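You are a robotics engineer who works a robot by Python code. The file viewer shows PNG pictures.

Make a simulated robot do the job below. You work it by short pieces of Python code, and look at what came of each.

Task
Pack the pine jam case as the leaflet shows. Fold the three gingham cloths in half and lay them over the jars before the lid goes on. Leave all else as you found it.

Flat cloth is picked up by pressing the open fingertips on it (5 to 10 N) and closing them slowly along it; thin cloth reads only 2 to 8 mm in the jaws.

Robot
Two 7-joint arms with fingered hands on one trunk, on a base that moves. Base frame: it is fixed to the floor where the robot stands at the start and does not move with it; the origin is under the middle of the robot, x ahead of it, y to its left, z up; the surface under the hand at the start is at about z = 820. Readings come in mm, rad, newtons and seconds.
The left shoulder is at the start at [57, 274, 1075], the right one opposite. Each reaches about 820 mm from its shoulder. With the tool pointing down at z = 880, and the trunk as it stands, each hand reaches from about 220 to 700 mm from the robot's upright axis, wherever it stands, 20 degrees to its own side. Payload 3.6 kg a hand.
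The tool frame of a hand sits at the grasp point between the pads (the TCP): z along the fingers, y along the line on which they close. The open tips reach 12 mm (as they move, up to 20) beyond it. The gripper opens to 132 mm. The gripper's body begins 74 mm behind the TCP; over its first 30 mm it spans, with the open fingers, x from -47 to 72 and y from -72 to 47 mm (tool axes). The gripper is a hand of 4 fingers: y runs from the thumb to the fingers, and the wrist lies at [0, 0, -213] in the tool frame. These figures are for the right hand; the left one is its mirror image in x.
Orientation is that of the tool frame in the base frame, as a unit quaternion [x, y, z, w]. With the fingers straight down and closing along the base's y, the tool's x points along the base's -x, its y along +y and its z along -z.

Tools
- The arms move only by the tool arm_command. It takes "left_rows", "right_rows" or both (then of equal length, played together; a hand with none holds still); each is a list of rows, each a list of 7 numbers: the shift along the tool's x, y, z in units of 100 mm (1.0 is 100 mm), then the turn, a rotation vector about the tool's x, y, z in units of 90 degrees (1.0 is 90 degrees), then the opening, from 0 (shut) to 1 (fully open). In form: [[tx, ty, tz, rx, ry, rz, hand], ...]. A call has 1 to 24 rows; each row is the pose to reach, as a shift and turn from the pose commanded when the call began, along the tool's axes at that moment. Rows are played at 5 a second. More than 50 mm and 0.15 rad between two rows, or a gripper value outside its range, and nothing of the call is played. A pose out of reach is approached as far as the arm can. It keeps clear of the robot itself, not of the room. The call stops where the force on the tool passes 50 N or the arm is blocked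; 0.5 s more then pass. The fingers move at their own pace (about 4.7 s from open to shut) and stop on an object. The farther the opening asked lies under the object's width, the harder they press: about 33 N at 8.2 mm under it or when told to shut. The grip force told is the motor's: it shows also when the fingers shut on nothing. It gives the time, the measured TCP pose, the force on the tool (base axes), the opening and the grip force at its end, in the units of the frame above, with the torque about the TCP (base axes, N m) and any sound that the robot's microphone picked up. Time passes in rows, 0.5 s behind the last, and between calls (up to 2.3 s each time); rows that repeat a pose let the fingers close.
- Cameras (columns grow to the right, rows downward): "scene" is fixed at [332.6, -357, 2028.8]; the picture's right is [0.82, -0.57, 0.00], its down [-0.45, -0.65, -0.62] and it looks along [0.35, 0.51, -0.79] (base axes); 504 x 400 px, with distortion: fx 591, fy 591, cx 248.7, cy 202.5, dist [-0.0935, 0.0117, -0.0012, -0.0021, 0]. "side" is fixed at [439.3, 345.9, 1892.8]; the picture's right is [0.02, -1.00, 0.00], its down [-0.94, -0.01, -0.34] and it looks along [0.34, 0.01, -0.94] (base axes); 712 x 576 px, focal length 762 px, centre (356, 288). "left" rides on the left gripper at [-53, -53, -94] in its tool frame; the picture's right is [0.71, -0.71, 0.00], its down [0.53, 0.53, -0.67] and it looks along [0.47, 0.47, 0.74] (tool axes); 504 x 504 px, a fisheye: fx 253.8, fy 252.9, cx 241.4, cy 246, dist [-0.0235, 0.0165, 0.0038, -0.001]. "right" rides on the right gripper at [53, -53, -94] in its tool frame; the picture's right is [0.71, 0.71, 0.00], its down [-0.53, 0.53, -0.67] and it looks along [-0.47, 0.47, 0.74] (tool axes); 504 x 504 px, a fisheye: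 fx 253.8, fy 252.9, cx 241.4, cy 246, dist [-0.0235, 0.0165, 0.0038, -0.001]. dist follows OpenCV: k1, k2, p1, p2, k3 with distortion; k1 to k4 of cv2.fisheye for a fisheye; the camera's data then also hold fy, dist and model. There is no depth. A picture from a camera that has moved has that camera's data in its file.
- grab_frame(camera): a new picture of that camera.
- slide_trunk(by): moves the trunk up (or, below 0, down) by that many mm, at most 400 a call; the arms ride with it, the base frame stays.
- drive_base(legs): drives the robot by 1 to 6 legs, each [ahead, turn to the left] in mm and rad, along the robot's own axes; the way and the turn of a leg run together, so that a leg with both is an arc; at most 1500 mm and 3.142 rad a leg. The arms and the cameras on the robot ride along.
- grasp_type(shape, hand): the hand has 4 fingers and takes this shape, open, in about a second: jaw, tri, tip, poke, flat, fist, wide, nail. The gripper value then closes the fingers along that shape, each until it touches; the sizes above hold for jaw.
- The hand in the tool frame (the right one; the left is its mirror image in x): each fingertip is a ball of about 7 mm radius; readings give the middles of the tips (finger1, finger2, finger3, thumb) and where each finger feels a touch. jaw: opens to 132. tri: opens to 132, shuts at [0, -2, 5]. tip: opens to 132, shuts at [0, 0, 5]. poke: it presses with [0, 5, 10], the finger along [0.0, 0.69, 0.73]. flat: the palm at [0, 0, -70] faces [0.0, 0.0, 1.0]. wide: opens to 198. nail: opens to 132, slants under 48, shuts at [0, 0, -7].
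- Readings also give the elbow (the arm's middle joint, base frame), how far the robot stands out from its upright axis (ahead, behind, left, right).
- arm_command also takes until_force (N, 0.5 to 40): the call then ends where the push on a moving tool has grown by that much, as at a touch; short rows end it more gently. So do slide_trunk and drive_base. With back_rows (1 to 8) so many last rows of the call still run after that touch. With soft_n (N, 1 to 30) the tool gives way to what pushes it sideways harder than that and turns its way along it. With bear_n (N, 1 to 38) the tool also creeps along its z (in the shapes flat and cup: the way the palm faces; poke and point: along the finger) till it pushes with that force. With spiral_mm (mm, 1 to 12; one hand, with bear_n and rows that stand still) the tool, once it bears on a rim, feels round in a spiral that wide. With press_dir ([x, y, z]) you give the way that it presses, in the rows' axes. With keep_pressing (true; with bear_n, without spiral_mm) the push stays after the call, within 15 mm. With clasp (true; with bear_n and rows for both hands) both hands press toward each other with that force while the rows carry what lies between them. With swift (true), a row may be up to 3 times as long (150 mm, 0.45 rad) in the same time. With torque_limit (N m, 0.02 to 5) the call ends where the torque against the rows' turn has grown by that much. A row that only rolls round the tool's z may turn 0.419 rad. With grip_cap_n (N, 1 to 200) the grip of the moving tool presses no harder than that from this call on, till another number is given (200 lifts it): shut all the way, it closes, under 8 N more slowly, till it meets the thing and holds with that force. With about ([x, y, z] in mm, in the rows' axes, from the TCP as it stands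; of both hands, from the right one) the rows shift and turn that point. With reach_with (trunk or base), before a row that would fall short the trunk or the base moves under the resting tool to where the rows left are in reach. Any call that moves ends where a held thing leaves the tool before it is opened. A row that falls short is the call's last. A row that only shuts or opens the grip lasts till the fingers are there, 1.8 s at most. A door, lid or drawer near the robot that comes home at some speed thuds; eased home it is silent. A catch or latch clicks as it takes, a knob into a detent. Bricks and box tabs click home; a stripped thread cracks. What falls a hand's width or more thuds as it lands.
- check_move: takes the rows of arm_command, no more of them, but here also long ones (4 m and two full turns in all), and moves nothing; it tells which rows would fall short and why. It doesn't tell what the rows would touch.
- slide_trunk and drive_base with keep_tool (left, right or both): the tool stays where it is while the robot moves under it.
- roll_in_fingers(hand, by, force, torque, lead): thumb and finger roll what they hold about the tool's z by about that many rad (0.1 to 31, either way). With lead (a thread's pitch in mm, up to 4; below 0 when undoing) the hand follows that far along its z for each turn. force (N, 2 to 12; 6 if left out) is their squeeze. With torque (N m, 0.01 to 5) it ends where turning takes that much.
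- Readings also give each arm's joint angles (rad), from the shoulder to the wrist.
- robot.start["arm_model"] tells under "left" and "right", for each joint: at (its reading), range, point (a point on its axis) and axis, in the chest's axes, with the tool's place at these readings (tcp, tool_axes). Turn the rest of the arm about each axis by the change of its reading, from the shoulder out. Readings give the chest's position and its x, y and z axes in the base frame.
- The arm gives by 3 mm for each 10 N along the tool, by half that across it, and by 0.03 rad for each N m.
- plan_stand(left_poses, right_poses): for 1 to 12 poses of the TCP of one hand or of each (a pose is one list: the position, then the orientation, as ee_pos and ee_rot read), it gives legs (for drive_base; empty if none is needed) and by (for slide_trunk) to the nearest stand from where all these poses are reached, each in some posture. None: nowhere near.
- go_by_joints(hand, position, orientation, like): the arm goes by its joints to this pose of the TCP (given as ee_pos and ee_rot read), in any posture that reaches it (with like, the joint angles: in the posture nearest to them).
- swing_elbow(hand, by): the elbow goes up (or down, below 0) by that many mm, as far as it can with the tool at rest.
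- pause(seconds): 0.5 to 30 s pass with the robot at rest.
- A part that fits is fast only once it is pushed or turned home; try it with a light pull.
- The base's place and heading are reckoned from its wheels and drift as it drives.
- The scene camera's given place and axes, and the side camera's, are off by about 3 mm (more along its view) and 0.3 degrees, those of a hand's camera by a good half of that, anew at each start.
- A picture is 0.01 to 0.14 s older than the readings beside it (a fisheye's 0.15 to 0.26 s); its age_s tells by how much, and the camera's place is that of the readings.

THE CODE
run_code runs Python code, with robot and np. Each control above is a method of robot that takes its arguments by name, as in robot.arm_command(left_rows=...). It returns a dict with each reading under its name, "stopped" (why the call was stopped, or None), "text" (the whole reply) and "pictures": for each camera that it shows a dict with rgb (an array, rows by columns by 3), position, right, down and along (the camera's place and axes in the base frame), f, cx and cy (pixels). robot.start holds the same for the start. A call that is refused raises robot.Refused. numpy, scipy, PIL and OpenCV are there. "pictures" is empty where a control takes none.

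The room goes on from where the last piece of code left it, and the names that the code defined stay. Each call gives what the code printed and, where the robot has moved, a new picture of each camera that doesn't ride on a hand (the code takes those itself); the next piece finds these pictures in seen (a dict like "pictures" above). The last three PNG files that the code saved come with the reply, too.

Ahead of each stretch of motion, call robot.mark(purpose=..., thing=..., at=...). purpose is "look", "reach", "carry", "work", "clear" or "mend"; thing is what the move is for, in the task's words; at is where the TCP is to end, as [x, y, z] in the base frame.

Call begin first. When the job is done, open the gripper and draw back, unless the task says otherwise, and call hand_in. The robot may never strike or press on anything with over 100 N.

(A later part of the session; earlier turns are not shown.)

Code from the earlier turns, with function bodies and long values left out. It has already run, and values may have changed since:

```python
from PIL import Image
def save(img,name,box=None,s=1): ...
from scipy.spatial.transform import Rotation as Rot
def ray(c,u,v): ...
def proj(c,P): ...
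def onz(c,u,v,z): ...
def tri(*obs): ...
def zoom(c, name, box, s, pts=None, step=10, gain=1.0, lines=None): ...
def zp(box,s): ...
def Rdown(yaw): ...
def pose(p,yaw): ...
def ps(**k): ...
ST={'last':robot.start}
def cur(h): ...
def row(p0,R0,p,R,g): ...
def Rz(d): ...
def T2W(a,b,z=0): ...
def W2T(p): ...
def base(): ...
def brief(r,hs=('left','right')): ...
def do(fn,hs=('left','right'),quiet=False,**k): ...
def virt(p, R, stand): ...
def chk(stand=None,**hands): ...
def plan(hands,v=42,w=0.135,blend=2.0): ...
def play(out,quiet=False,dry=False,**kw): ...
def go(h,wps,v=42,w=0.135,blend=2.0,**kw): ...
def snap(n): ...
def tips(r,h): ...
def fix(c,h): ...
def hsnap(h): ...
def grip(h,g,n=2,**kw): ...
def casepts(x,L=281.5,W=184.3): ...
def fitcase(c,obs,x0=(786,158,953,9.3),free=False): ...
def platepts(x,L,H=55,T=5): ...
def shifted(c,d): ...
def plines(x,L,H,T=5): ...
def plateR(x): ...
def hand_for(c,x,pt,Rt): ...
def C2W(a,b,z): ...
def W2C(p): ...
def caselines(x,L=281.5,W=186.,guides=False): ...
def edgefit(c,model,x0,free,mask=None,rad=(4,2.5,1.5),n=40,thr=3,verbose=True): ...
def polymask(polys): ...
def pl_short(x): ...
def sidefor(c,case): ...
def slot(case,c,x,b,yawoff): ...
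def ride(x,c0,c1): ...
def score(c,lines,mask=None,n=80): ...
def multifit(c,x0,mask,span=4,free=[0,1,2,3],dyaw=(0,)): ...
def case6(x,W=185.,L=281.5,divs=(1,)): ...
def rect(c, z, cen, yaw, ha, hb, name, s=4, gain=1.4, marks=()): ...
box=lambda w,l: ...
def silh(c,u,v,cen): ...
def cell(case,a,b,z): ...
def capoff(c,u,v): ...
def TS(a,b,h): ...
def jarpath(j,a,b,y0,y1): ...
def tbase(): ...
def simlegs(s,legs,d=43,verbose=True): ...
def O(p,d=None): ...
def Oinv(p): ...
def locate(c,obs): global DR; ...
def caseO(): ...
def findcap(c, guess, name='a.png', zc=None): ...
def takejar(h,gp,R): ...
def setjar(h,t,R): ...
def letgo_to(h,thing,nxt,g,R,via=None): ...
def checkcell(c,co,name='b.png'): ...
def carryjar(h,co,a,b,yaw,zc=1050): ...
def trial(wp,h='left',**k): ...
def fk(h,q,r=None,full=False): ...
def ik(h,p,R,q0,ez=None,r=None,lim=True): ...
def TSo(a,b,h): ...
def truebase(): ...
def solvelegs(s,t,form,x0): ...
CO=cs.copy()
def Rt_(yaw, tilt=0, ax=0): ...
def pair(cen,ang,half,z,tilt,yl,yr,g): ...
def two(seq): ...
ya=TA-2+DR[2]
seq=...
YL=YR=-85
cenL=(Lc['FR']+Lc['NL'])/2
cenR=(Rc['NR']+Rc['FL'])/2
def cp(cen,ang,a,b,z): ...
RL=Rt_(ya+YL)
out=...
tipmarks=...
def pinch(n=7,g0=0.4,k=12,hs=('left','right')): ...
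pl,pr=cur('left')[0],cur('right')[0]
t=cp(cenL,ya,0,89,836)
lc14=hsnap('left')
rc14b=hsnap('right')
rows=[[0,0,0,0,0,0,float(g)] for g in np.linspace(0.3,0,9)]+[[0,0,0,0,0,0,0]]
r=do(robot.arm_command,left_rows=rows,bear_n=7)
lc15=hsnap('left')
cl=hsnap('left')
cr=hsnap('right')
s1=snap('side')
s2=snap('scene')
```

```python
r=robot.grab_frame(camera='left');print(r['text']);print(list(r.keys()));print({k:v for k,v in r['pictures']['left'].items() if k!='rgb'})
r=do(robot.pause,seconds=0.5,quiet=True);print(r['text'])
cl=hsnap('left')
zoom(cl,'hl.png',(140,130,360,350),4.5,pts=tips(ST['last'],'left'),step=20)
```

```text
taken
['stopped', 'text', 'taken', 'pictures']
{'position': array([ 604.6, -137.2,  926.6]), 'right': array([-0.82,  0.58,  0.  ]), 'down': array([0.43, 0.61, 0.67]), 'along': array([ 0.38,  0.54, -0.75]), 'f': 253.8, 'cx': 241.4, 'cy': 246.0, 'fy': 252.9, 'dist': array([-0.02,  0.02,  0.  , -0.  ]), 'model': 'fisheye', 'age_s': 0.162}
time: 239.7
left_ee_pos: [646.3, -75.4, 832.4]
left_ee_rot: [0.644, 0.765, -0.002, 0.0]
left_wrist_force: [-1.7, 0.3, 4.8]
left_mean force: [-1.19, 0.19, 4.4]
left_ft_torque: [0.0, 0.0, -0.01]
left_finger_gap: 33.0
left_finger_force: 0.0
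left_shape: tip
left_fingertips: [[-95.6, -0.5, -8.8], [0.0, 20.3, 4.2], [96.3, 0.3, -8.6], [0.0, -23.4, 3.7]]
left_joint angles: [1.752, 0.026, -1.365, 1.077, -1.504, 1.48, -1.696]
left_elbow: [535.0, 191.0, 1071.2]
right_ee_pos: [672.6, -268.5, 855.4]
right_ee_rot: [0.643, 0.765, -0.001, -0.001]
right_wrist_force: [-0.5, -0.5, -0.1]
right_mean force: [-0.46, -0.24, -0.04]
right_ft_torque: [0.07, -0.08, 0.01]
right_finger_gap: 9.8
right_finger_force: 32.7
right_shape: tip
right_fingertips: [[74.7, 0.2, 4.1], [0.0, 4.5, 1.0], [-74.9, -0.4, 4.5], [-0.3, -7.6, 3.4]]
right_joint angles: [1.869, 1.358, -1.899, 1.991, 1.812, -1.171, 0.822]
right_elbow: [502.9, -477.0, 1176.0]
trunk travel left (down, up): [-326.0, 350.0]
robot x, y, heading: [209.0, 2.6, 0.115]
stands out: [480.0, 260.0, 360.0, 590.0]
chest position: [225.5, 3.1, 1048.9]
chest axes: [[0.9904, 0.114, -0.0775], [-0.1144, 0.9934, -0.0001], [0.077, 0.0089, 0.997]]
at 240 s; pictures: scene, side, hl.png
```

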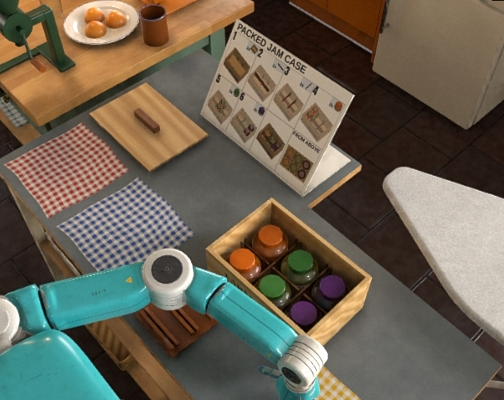

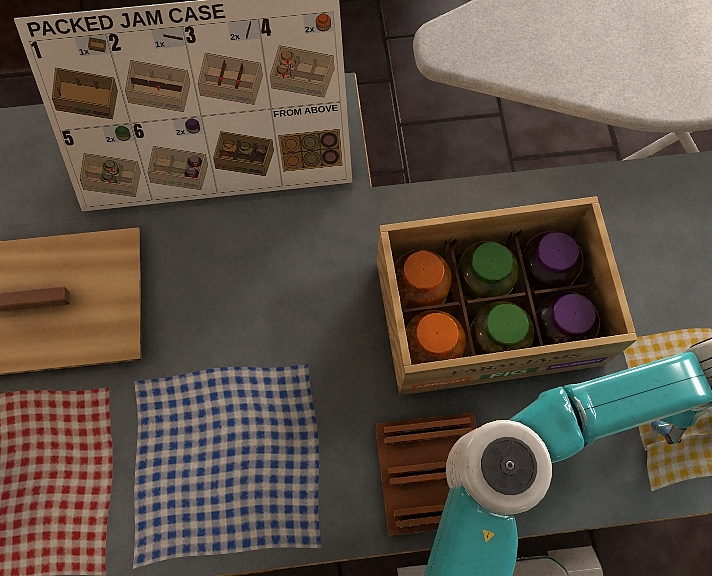

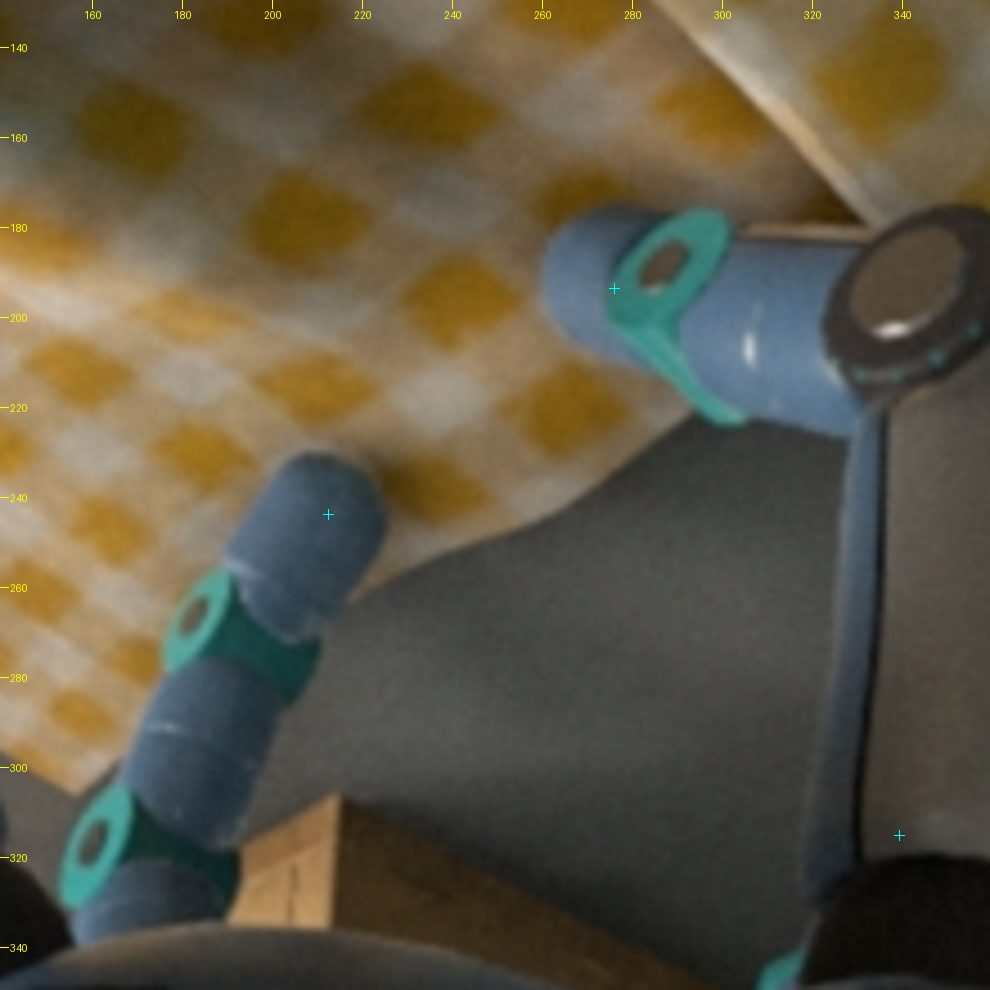

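```python
cr=hsnap('right')
r=ST['last']
print(tipmarks(r,np.r_[cenL[:2],0],ya) if True else '')
mk=tipmarks(r,np.r_[cenL[:2],0],ya)
rect(cl,823,cenL,ya,150,160,'a.png',s=3,gain=1.5,marks=mk)
rect(cr,823,cenR,ya,150,160,'b.png',s=3,gain=1.5)
s1=snap('side')
rect(s1,822,(566,532),7,160,160,'c.png',s=3,gain=1.3)
```

```text
[(np.float64(6.948504672891605), np.float64(-6.626003668336083), 7), (np.float64(19.23422970702771), np.float64(90.39414702285617), 7), (np.float64(-9.110865532293243), np.float64(184.60135081030046), 7), (np.float64(-24.29528224046121), np.float64(86.55748373584498), 7), (np.float64(2.6624820392740647), np.float64(-31.577421501527407), 7), (np.float64(13.6290014546462), np.float64(-105.5943312959685), 7), (np.float64(15.431552442788034), np.float64(-180.63258491465535), 7), (np.float64(1.5974685510930153), np.float64(-106.97437501575958), 7)]
at 240 s; pictures: a.png, b.png, c.png
```

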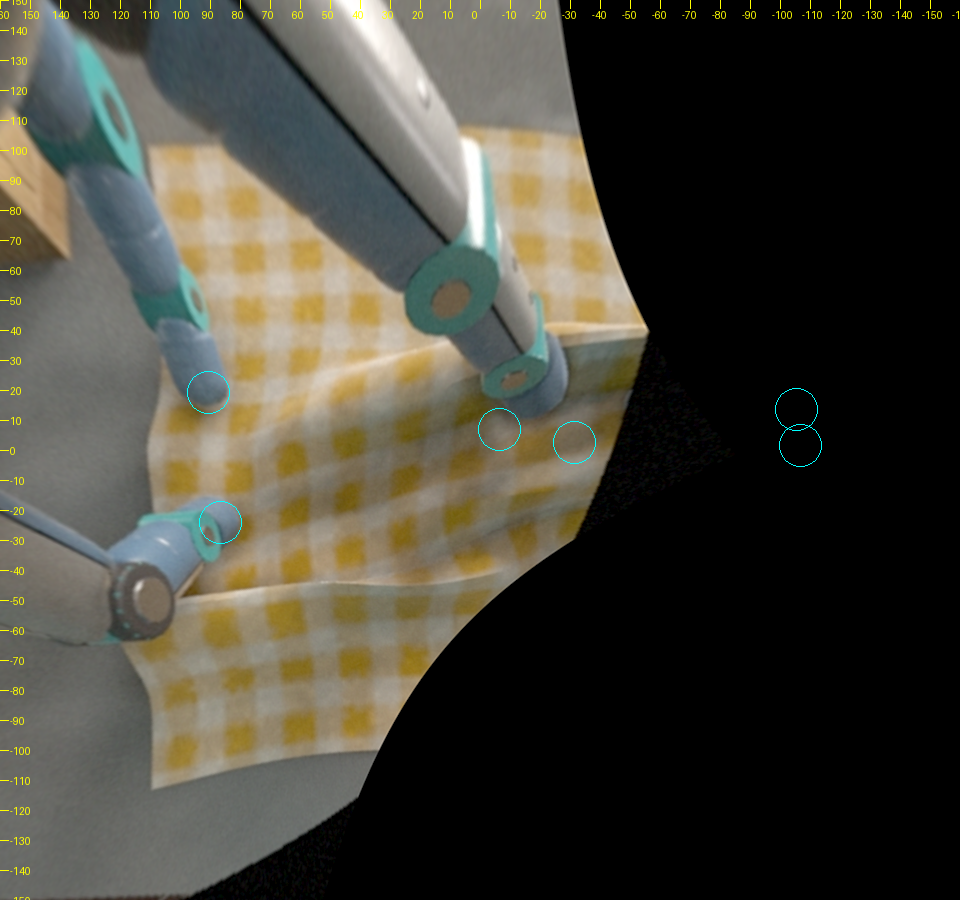

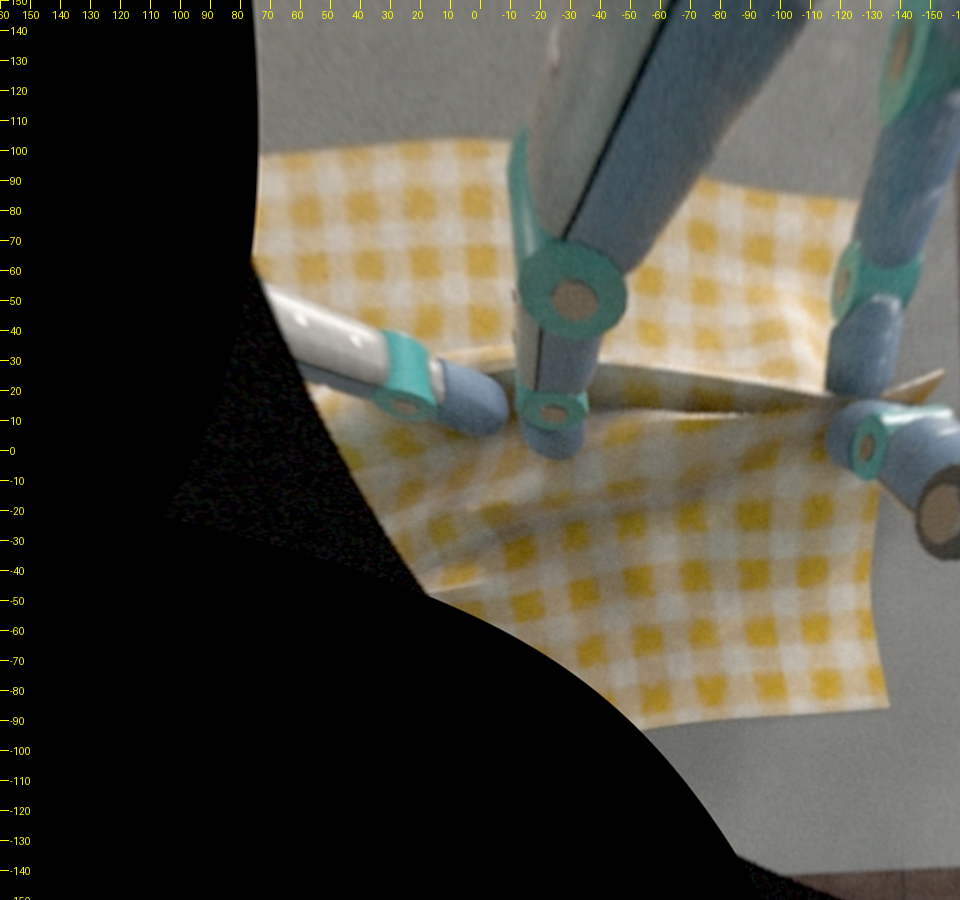

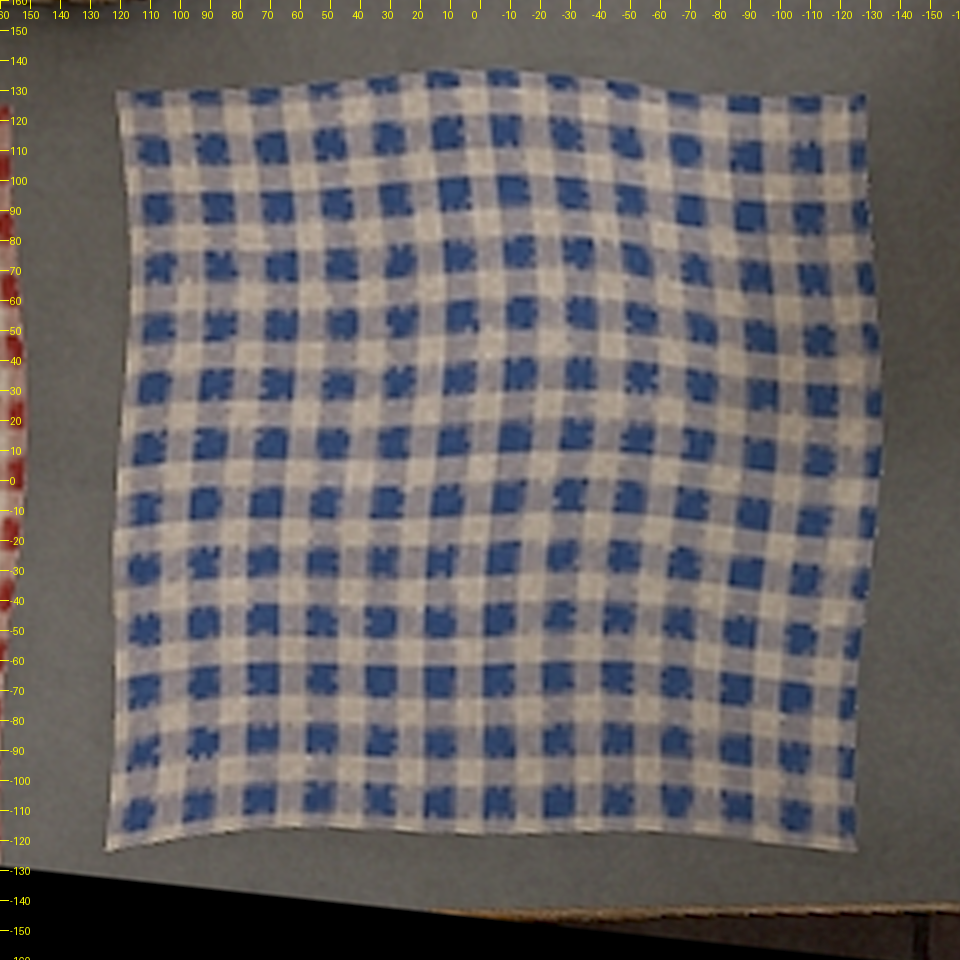

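```python
ST['g_left']=0.25
p0,_=cur('left')
pt=cp(np.r_[cenL[:2],0],ya,-12,88,832)
robot.mark(purpose='mend',thing='yellow gingham cloth',at=[float(x) for x in pt])
r=go('left',[(p0+[0,0,11],RL,0.25,10),(pt+[0,0,11],RL,0.29,10),(pt+[0,0,5],RL,0.29,8)],blend=1.0)
print(r['left_fingertips'])
r=do(robot.arm_command,hs=['left'],left_rows=[[0,0,0,0,0,0,0.29]]*7,bear_n=6.5)
print(r['left_fingertips'],r['stopped'])
cl=hsnap('left')
rect(cl,823,cenL+Rz(ya).apply([0,60,0])[:len(cenL)],ya,120,90,'a.png',s=4,gain=1.5)
```

```text
rows 4
t 241.0 stopped: None
left [635.6, -76.7, 835.0] yaw/tilts [-80.18  -0.06   0.25] F [0.2, 0.0, 0.0] T [0.02, 0.02, -0.01] gap 38.0 gf 0.0 q [1.761, 0.037, -1.367, 1.133, -1.504, 1.484, -1.649] elb [535.1, 193.0, 1074.1]
  > left joints allow a turn about the tool's z of: [1.222, -4.538]
[[-95.6, -0.5, -8.8], [0.0, 26.6, 5.0], [96.3, 0.3, -8.6], [-0.3, -25.7, 5.9]]
t 242.7 stopped: None
left [636.3, -76.5, 833.4] yaw/tilts [-80.18  -0.06   0.25] F [0.4, -0.9, 4.7] T [-0.01, 0.05, -0.02] gap 38.2 gf 0.2 q [1.758, 0.037, -1.368, 1.129, -1.506, 1.48, -1.653] elb [535.1, 193.0, 1073.0]
  > left_mean force: [0.21, 0.66, 5.9]
  > right_mean force: [-0.41, -0.28, 0.02]
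  > left joints allow a turn about the tool's z of: [1.222, -4.538]
[[-95.6, -0.5, -8.8], [0.0, 26.6, 5.0], [96.3, 0.3, -8.6], [-0.3, -26.5, 5.4]] None
at 243 s; pictures: scene, side, a.png
```

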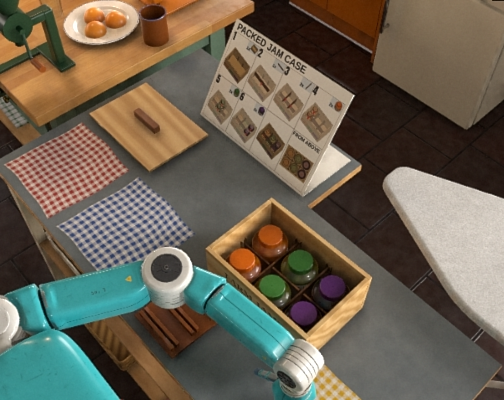

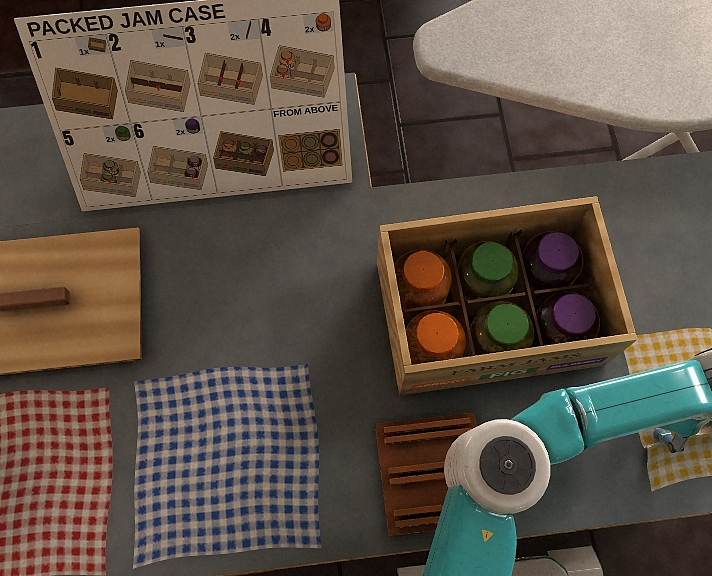

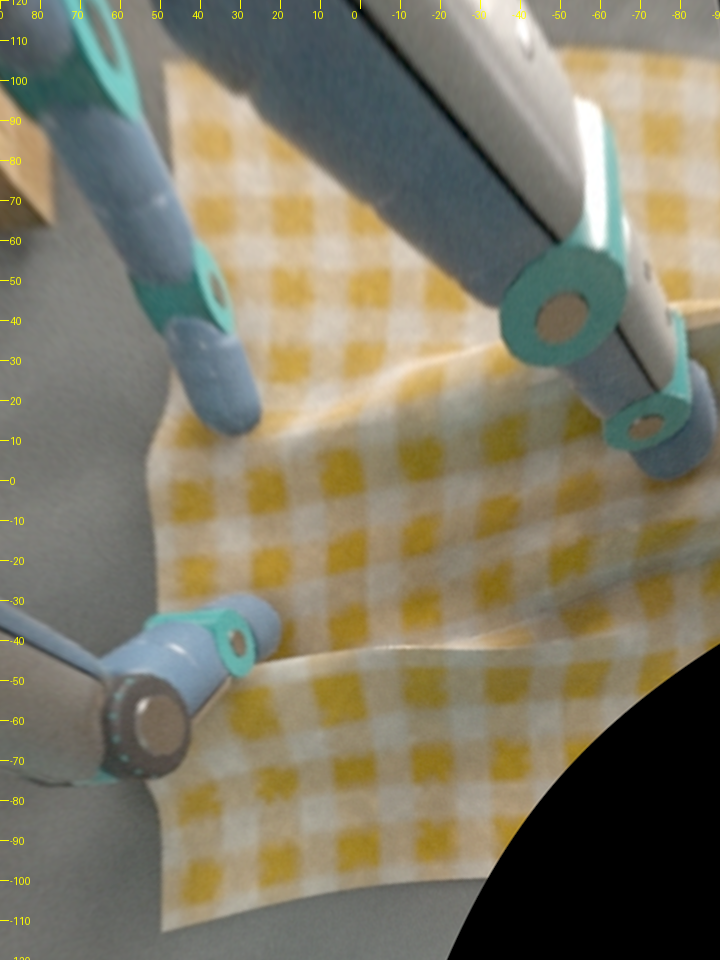

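```python
r=do(robot.arm_command,hs=['left'],left_rows=[[0,0,0,0,0,0,0.0]]*6,bear_n=6.5,grip_cap_n=7)
ST['g_left']=0
print(r['text'])
cl=hsnap('left')
zoom(cl,'hl.png',(100,90,380,350),3.5,pts=tips(ST['last'],'left'),step=20)
```

```text
t 245.2 stopped: None
left [635.1, -76.9, 830.0] yaw/tilts [-80.18   0.    -0.  ] F [-2.6, 0.5, 8.5] T [0.02, 0.06, 0.0] gap 20.8 gf 6.8 q [1.751, 0.033, -1.372, 1.131, -1.51, 1.473, -1.651] elb [535.1, 193.1, 1071.2]
  > left_mean force: [-1.27, -0.18, 4.62]
  > right_mean force: [-0.44, -0.06, -0.09]
  > left joints allow a turn about the tool's z of: [1.222, -4.538]
time: 245.2
left_ee_pos: [635.1, -76.9, 830.0]
left_ee_rot: [0.644, 0.765, 0.0, 0.0]
left_wrist_force: [-2.6, 0.5, 8.5]
left_mean force: [-1.27, -0.18, 4.62]
left_ft_torque: [0.02, 0.06, 0.0]
left_finger_gap: 20.8
left_finger_force: 6.8
left_shape: tip
left_fingertips: [[-78.5, 0.1, 3.1], [-0.4, 10.9, 0.9], [76.0, 0.1, 4.2], [0.1, -8.9, 2.0]]
left_joint angles: [1.751, 0.033, -1.372, 1.131, -1.51, 1.473, -1.651]
left_elbow: [535.1, 193.1, 1071.2]
right_ee_pos: [672.5, -268.3, 855.4]
right_ee_rot: [0.643, 0.765, -0.001, -0.001]
right_wrist_force: [-0.3, 0.2, 0.0]
right_mean force: [-0.44, -0.06, -0.09]
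right_ft_torque: [0.01, -0.06, 0.02]
right_finger_gap: 9.8
right_finger_force: 32.9
right_shape: tip
right_fingertips: [[74.7, 0.2, 4.1], [0.0, 4.5, 1.0], [-74.9, -0.4, 4.5], [-0.3, -7.6, 3.4]]
right_joint angles: [1.869, 1.358, -1.899, 1.991, 1.812, -1.171, 0.822]
right_elbow: [502.9, -477.0, 1176.0]
left joints allow a turn about the tool's z of: [1.222, -4.538]
trunk travel left (down, up): [-326.0, 350.0]
robot x, y, heading: [209.0, 2.6, 0.115]
stands out: [480.0, 260.0, 360.0, 590.0]
chest position: [225.2, 3.2, 1048.9]
chest axes: [[0.9905, 0.1141, -0.0772], [-0.1144, 0.9934, -0.0002], [0.0767, 0.0091, 0.997]]
at 245 s; pictures: scene, side, hl.png
```

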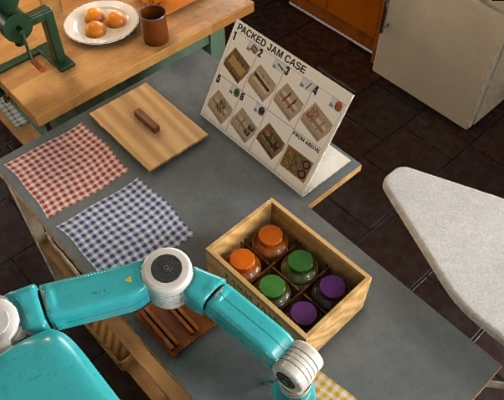

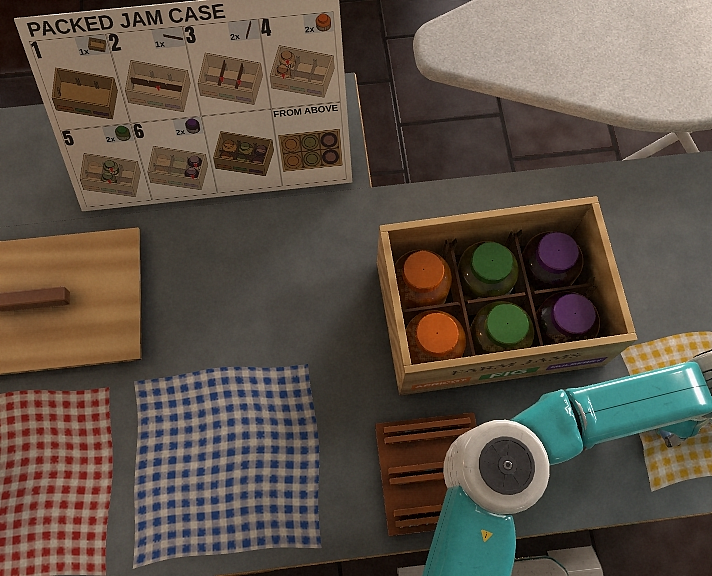

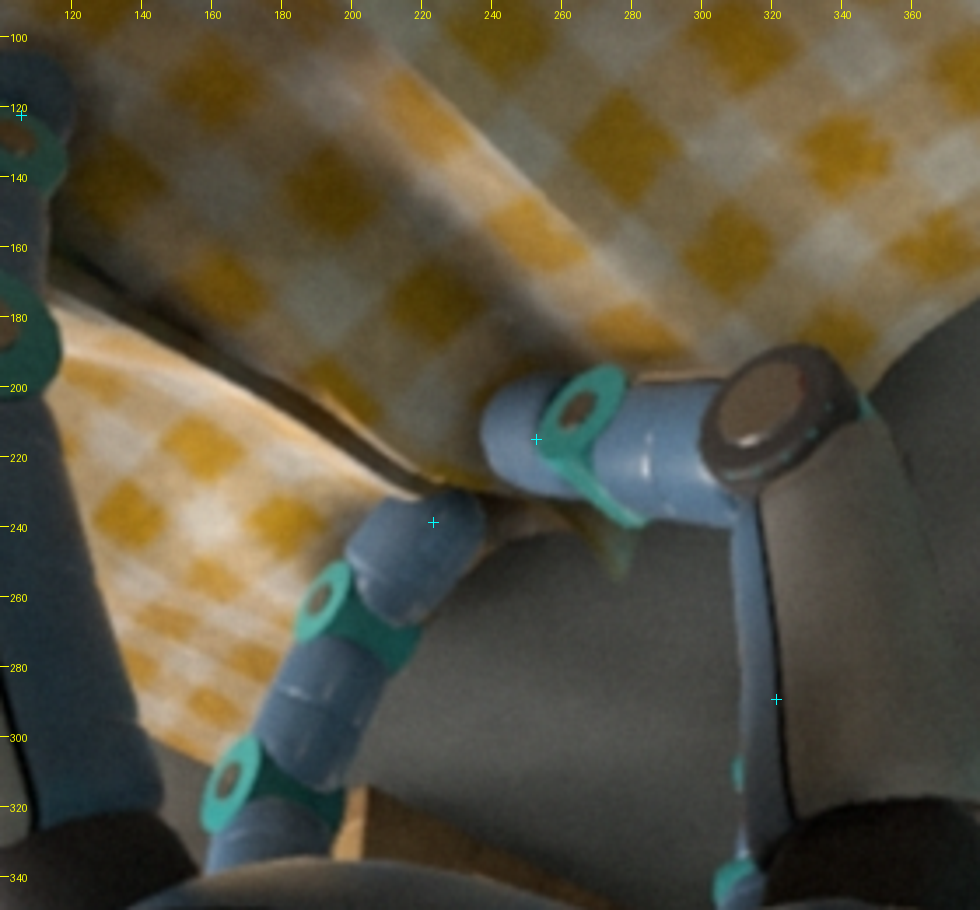

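```python
r=do(robot.arm_command,hs=['left'],left_rows=[[0,0,-0.005,0,0,0,0.0],[0,0,-0.01,0,0,0,0.0],[0,0,-0.02,0,0,0,0.0]],grip_cap_n=25)
print(r['left_fingertips'])
p0,_=cur('left')
robot.mark(purpose='work',thing='yellow gingham cloth',at=[float(p0[0]),float(p0[1]),858.])
r=go('left',[(np.r_[p0[:2],858],RL,0,8)],blend=1.0)
print(r['left_fingertips'])
cl=hsnap('left');cr=hsnap('right')
Image.fromarray(np.hstack([cl['rgb'],cr['rgb']])).resize((1512,756),Image.BICUBIC).save('h.png')
zoom(cl,'hl.png',(100,90,380,350),3.5,pts=tips(ST['last'],'left'),step=20)
```

```text
t 246.5 stopped: None
left [635.1, -77.0, 829.6] yaw/tilts [-80.34  -0.07   0.09] F [-2.0, 0.3, 4.9] T [-0.04, 0.02, -0.03] gap 15.5 gf 24.8 q [1.751, 0.035, -1.372, 1.134, -1.511, 1.471, -1.649] elb [535.0, 194.1, 1071.0]
  > left_touch: [-, -, [75.9, 0.3, 8.7], -]
  > left joints allow a turn about the tool's z of: [1.222, -4.538]
[[-78.5, 0.1, 3.1], [0.3, 6.5, 0.1], [76.2, 0.5, 2.7], [0.2, -5.0, 0.7]]
rows 5
t 248.0 stopped: None
left [636.1, -76.4, 857.0] yaw/tilts [-80.18  -0.07   0.09] F [-0.1, 0.2, -0.1] T [0.0, -0.02, -0.01] gap 13.4 gf 25.0 q [1.792, 0.052, -1.34, 1.136, -1.482, 1.513, -1.649] elb [535.1, 193.9, 1086.0]
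  > left joints allow a turn about the tool's z of: [1.222, -4.538]
[[-76.1, -0.1, 4.7], [0.3, 6.5, 0.1], [74.9, 0.2, 4.1], [0.2, -4.8, 2.3]]
at 248 s; pictures: scene, side, h.png, hl.png
```

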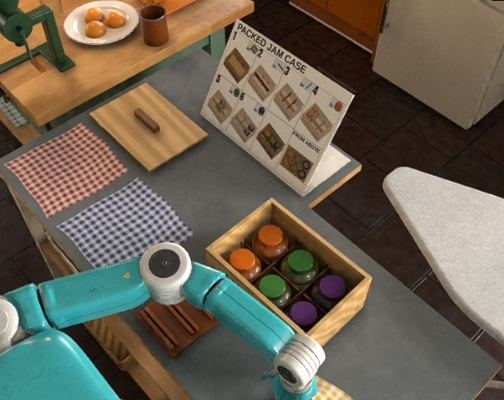

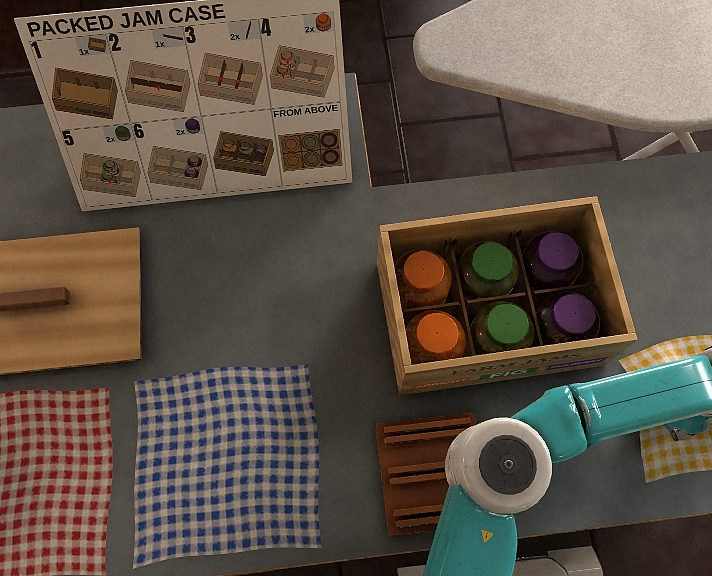

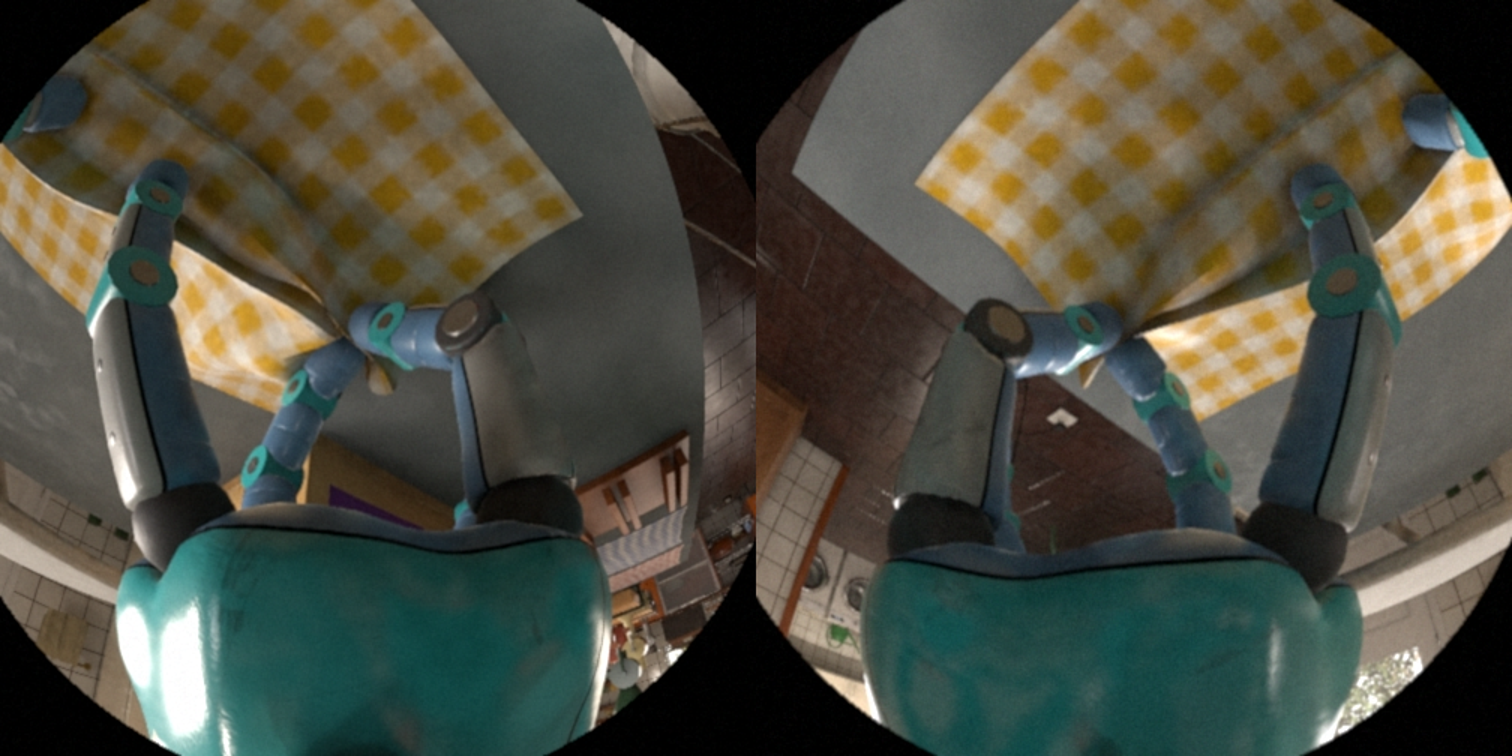

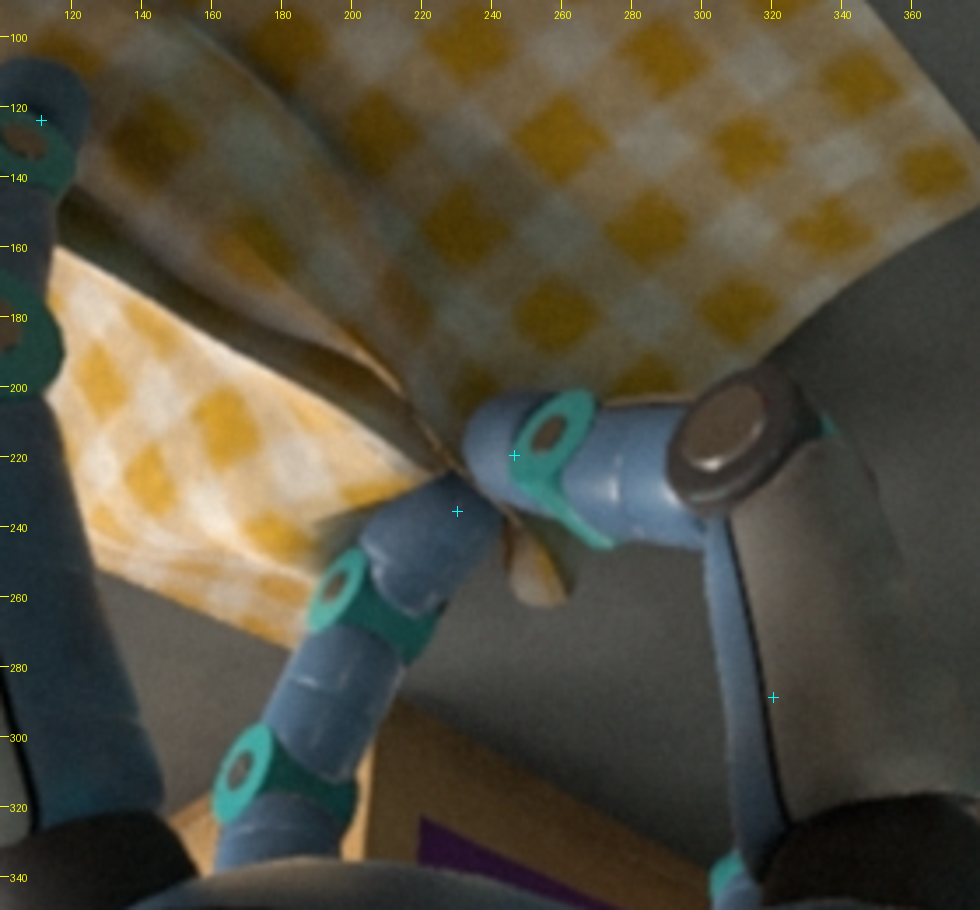

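```python
# finger joints in tool frame from the left camera (rays cut with plane x=const of the tool frame)
p,R=cl['tcp']
def tool_pt(c,uv,axis,val):
    p,R=c['tcp'];d=ray(c,uv)
    d=np.array(d[1] if isinstance(d,tuple) else d).ravel()
    o=R.inv().apply(c['position']-p);d=R.inv().apply(d)
    return o+d*(val-o[axis])/d[axis]
for nm,uv,ax,val in [('f2 mid joint',(305,212),0,-10),('f2 dist joint',(256,213),0,-8),('th dist',(190,257),0,-8),('th mid',(171,309),0,-9),('f1 mid',(95,180),1,-10),('f1 dist',(103,131),1,-8)]:
    print(nm,tool_pt(cl,uv,ax,val).round(0))
CO=np.array([791.,148.,954.,8.5]);DRR=np.array([8.,5.,0])
def pair2(cen,ang,half,z,tilt,g,v=None,roll=0,yl=None,yr=None):
    yl=YL if yl is None else yl; yr=YR if yr is None else yr
    L,Rr=pair(cen,ang,half,z,tilt,yl,yr,g)
    ax=Rz(ang).apply([1,0,0])
    L=(L[0],Rot.from_rotvec(-ax*np.radians(roll))*L[1],g);Rr=(Rr[0]+DRR,Rot.from_rotvec(ax*np.radians(roll))*Rr[1],g)
    if v: L=L+(v,);Rr=Rr+(v,)
    return L,Rr
pl=cur('left')[0];pr=cur('right')[0]-DRR
c0=(pl+pr)/2;print(c0,np.linalg.norm((pl-pr)[:2]))
seq=[pair2(c0,7.6,101,945,0,0,18),pair2(cell(CO,-168,-250,0),8,102,995,0,0,28),pair2(cell(CO,-160,-60,0),CO[3],102,1000,0,0,32),pair2(cell(CO,-150,0,0),CO[3],102,1000,0,0,24)]
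out=plan(two(seq),blend=2.5)
print(len(out['left']));print(play(out,dry=True))
```

```text
Traceback (most recent call last):
  File "code86", line 10, in <module>
    print(nm,tool_pt(cl,uv,ax,val).round(0))
             ~~~~~~~^^^^^^^^^^^^^^
  File "code86", line 5, in tool_pt
    p,R=c['tcp'];d=ray(c,uv)
                   ~~~^^^^^^
TypeError: ray() missing 1 required positional argument: 'v'
at 248 s; pictures: none, as the robot has not moved
```

```python
def tool_pt(c,uv,axis,val):
    p,R=c['tcp'];d=ray(c,*uv)
    d=np.array(d[1] if isinstance(d,tuple) else d).ravel()
    o=R.inv().apply(c['position']-p);d=R.inv().apply(d)
    return o+d*(val-o[axis])/d[axis]
for nm,uv,ax,val in [('f2 mid joint',(305,212),0,-10),('f2 dist joint',(256,213),0,-8),('th dist',(190,257),0,-8),('th mid',(171,309),0,-9),('f1 mid',(95,180),1,-10),('f1 dist',(103,131),1,-8)]:
    print(nm,tool_pt(cl,uv,ax,val).round(0))
CO=np.array([791.,148.,954.,8.5]);DRR=np.array([8.,5.,0])
def pair2(cen,ang,half,z,tilt,g,v=None,roll=0,yl=None,yr=None):
    yl=YL if yl is None else yl; yr=YR if yr is None else yr
    L,Rr=pair(cen,ang,half,z,tilt,yl,yr,g)
    ax=Rz(ang).apply([1,0,0])
    L=(L[0],Rot.from_rotvec(-ax*np.radians(roll))*L[1],g);Rr=(Rr[0]+DRR,Rot.from_rotvec(ax*np.radians(roll))*Rr[1],g)
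    if v: L=L+(v,);Rr=Rr+(v,)
    return L,Rr
pl=cur('left')[0];pr=cur('right')[0]-DRR
c0=(pl+pr)/2;print(c0,np.linalg.norm((pl-pr)[:2]))
seq=[pair2(c0,7.6,101,945,0,0,18),pair2(cell(CO,-168,-250,0),8,102,995,0,0,28),pair2(cell(CO,-160,-60,0),CO[3],102,1000,0,0,32),pair2(cell(CO,-150,0,0),CO[3],102,1000,0,0,24)]
out=plan(two(seq),blend=2.5)
print(len(out['left']));print(play(out,dry=True))
```

```text
f2 mid joint [-10. -38. -35.]
f2 dist joint [ -8. -18. -14.]
th dist [-8. 27. -6.]
th mid [ -9.  33. -35.]
f1 mid [-61. -10. -43.]
f1 dist [-72.  -8. -18.]
[ 650.75 -174.9   856.05] 199.16699023683614
19
every row is in reach
{'stopped': None, 'text': 'every row is in reach\nleft fingertips at the last pose, as now bent (base frame): [[645.0, 153.0, 995.0], [634.0, 229.0, 999.0], [609.0, 300.0, 995.0], [622.0, 226.0, 997.0]]\nright fingertips at the last pose, as now bent (base frame): [[648.0, 103.0, 995.0], [670.0, 31.0, 998.0], [683.0, -43.0, 995.0], [658.0, 28.0, 996.0]]', 'every row is in reach': '', 'left fingertips at the last pose, as now bent (base frame)': [[645.0, 153.0, 995.0], [634.0, 229.0, 999.0], [609.0, 300.0, 995.0], [622.0, 226.0, 997.0]], 'right fingertips at the last pose, as now bent (base frame)': [[648.0, 103.0, 995.0], [670.0, 31.0, 998.0], [683.0, -43.0, 995.0], [658.0, 28.0, 996.0]], 'pictures': {}}
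at 248 s; pictures: scene, side
```

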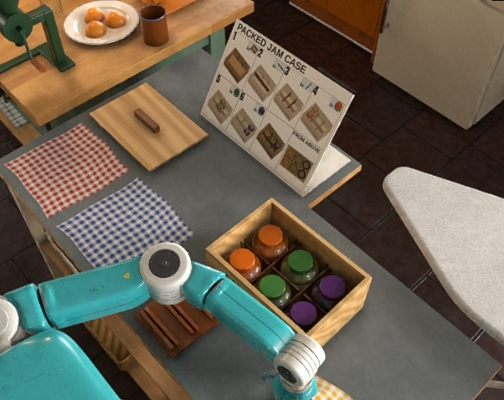

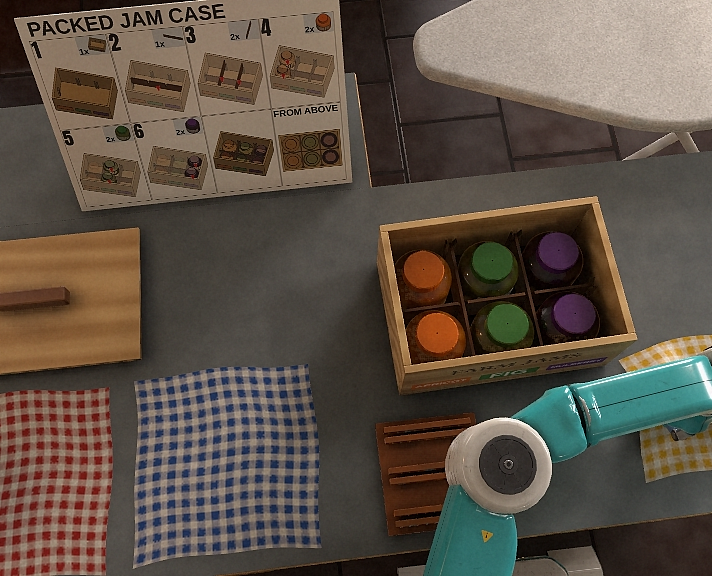

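```python
robot.mark(purpose='carry',thing='yellow gingham cloth',at=[float(x) for x in seq[-1][0][0]])
r=play(out)
cl=hsnap('left');cr=hsnap('right')
Image.fromarray(np.hstack([cl['rgb'],cr['rgb']])).resize((1512,756),Image.BICUBIC).save('h.png')
```

```text
rows 19
t 252.5 stopped: None
left [627.3, 226.9, 999.2] yaw/tilts [-76.35  -0.11  -0.23] F [0.3, -0.7, -0.1] T [0.02, 0.02, -0.01] gap 13.3 gf 25.0 q [1.695, 0.983, -1.086, 1.794, -1.29, 1.78, -1.792] elb [475.9, 466.0, 1145.0]
right [665.4, 30.3, 999.3] yaw/tilts [-76.35   0.05  -0.25] F [0.0, 0.4, 0.0] T [0.04, 0.01, 0.0] gap 9.8 gf 32.7 q [2.161, 0.581, -1.644, 1.424, 2.166, -1.44, 1.059] elb [564.1, -239.0, 1237.0]
  > left joints allow a turn about the tool's z of: [1.222, -5.411]
  > right joints allow a turn about the tool's z of: [2.269, -4.189]
at 254 s; pictures: scene, side, h.png
```

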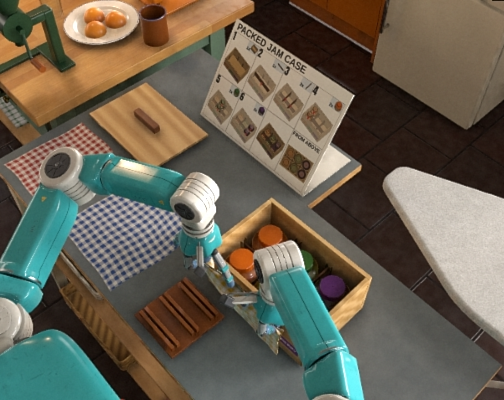

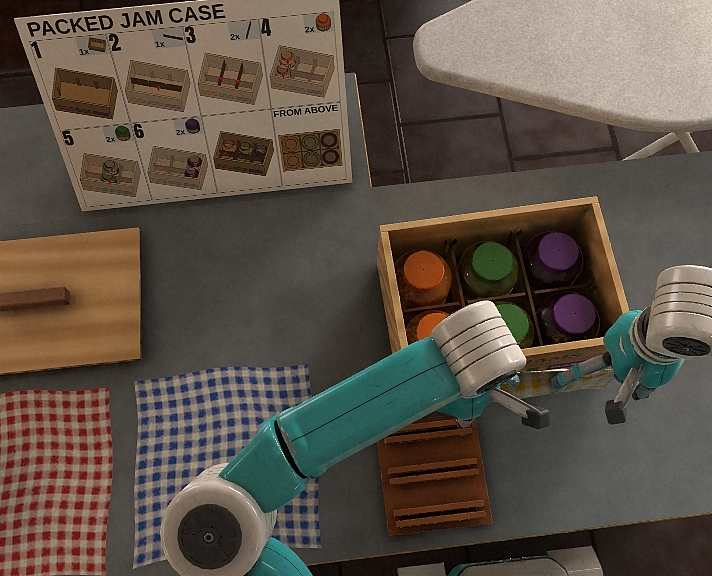

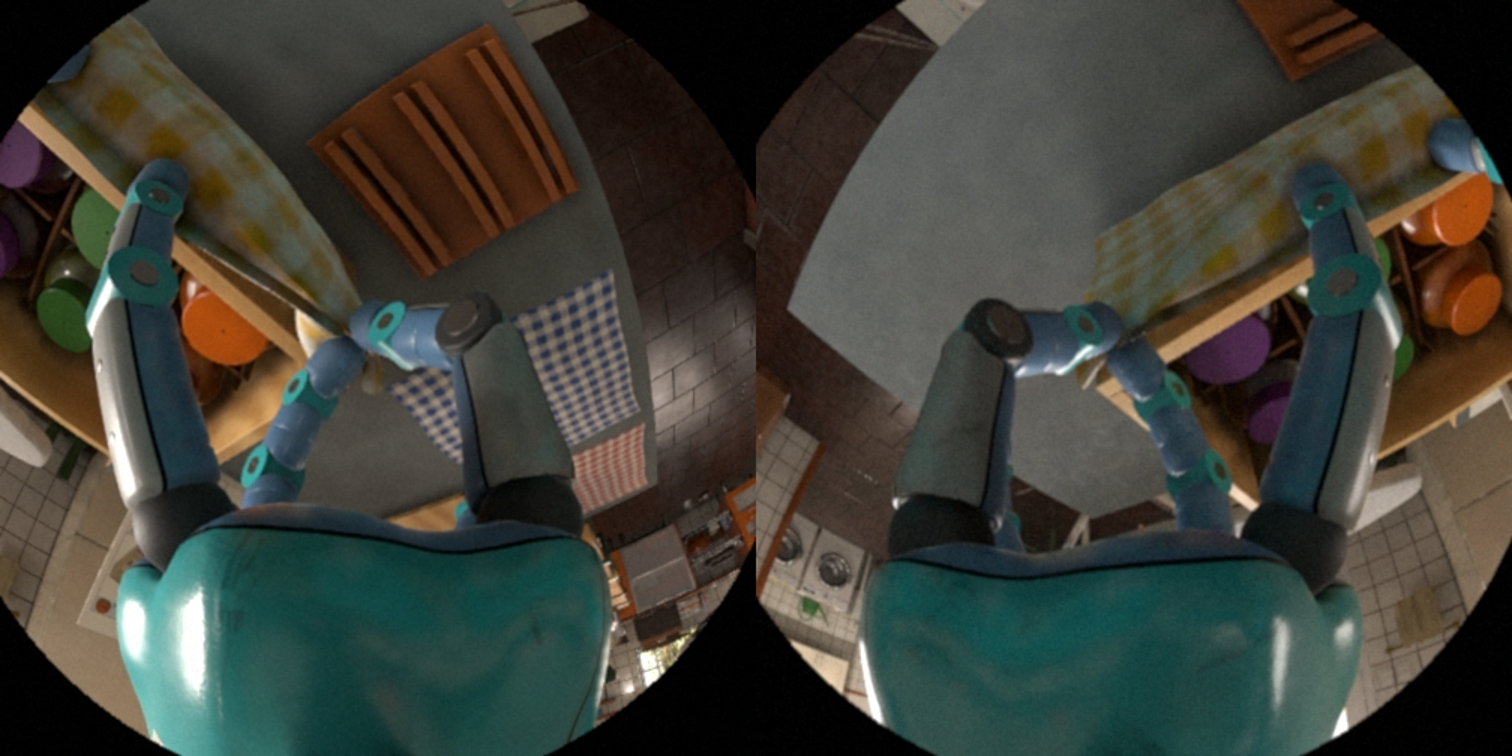

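```python
mk=box(185.5,281.5)+box(205.5,301.5)
print(mk[:2])
rect(cl,954,CO[:2],CO[3],130,190,'a.png',s=3,gain=1.5,marks=mk)
rect(cr,954,CO[:2]+DRR[:2],CO[3],130,190,'b.png',s=3,gain=1.5,marks=mk)
s2=snap('scene');zoom(s2,'c.png',(170,200,330,380),5,step=20)
```

```text
[(-185.5, -281.5, -185.5, 281.5), (-185.5, 281.5, 185.5, 281.5)]
at 257 s; pictures: a.png, b.png, c.png
```

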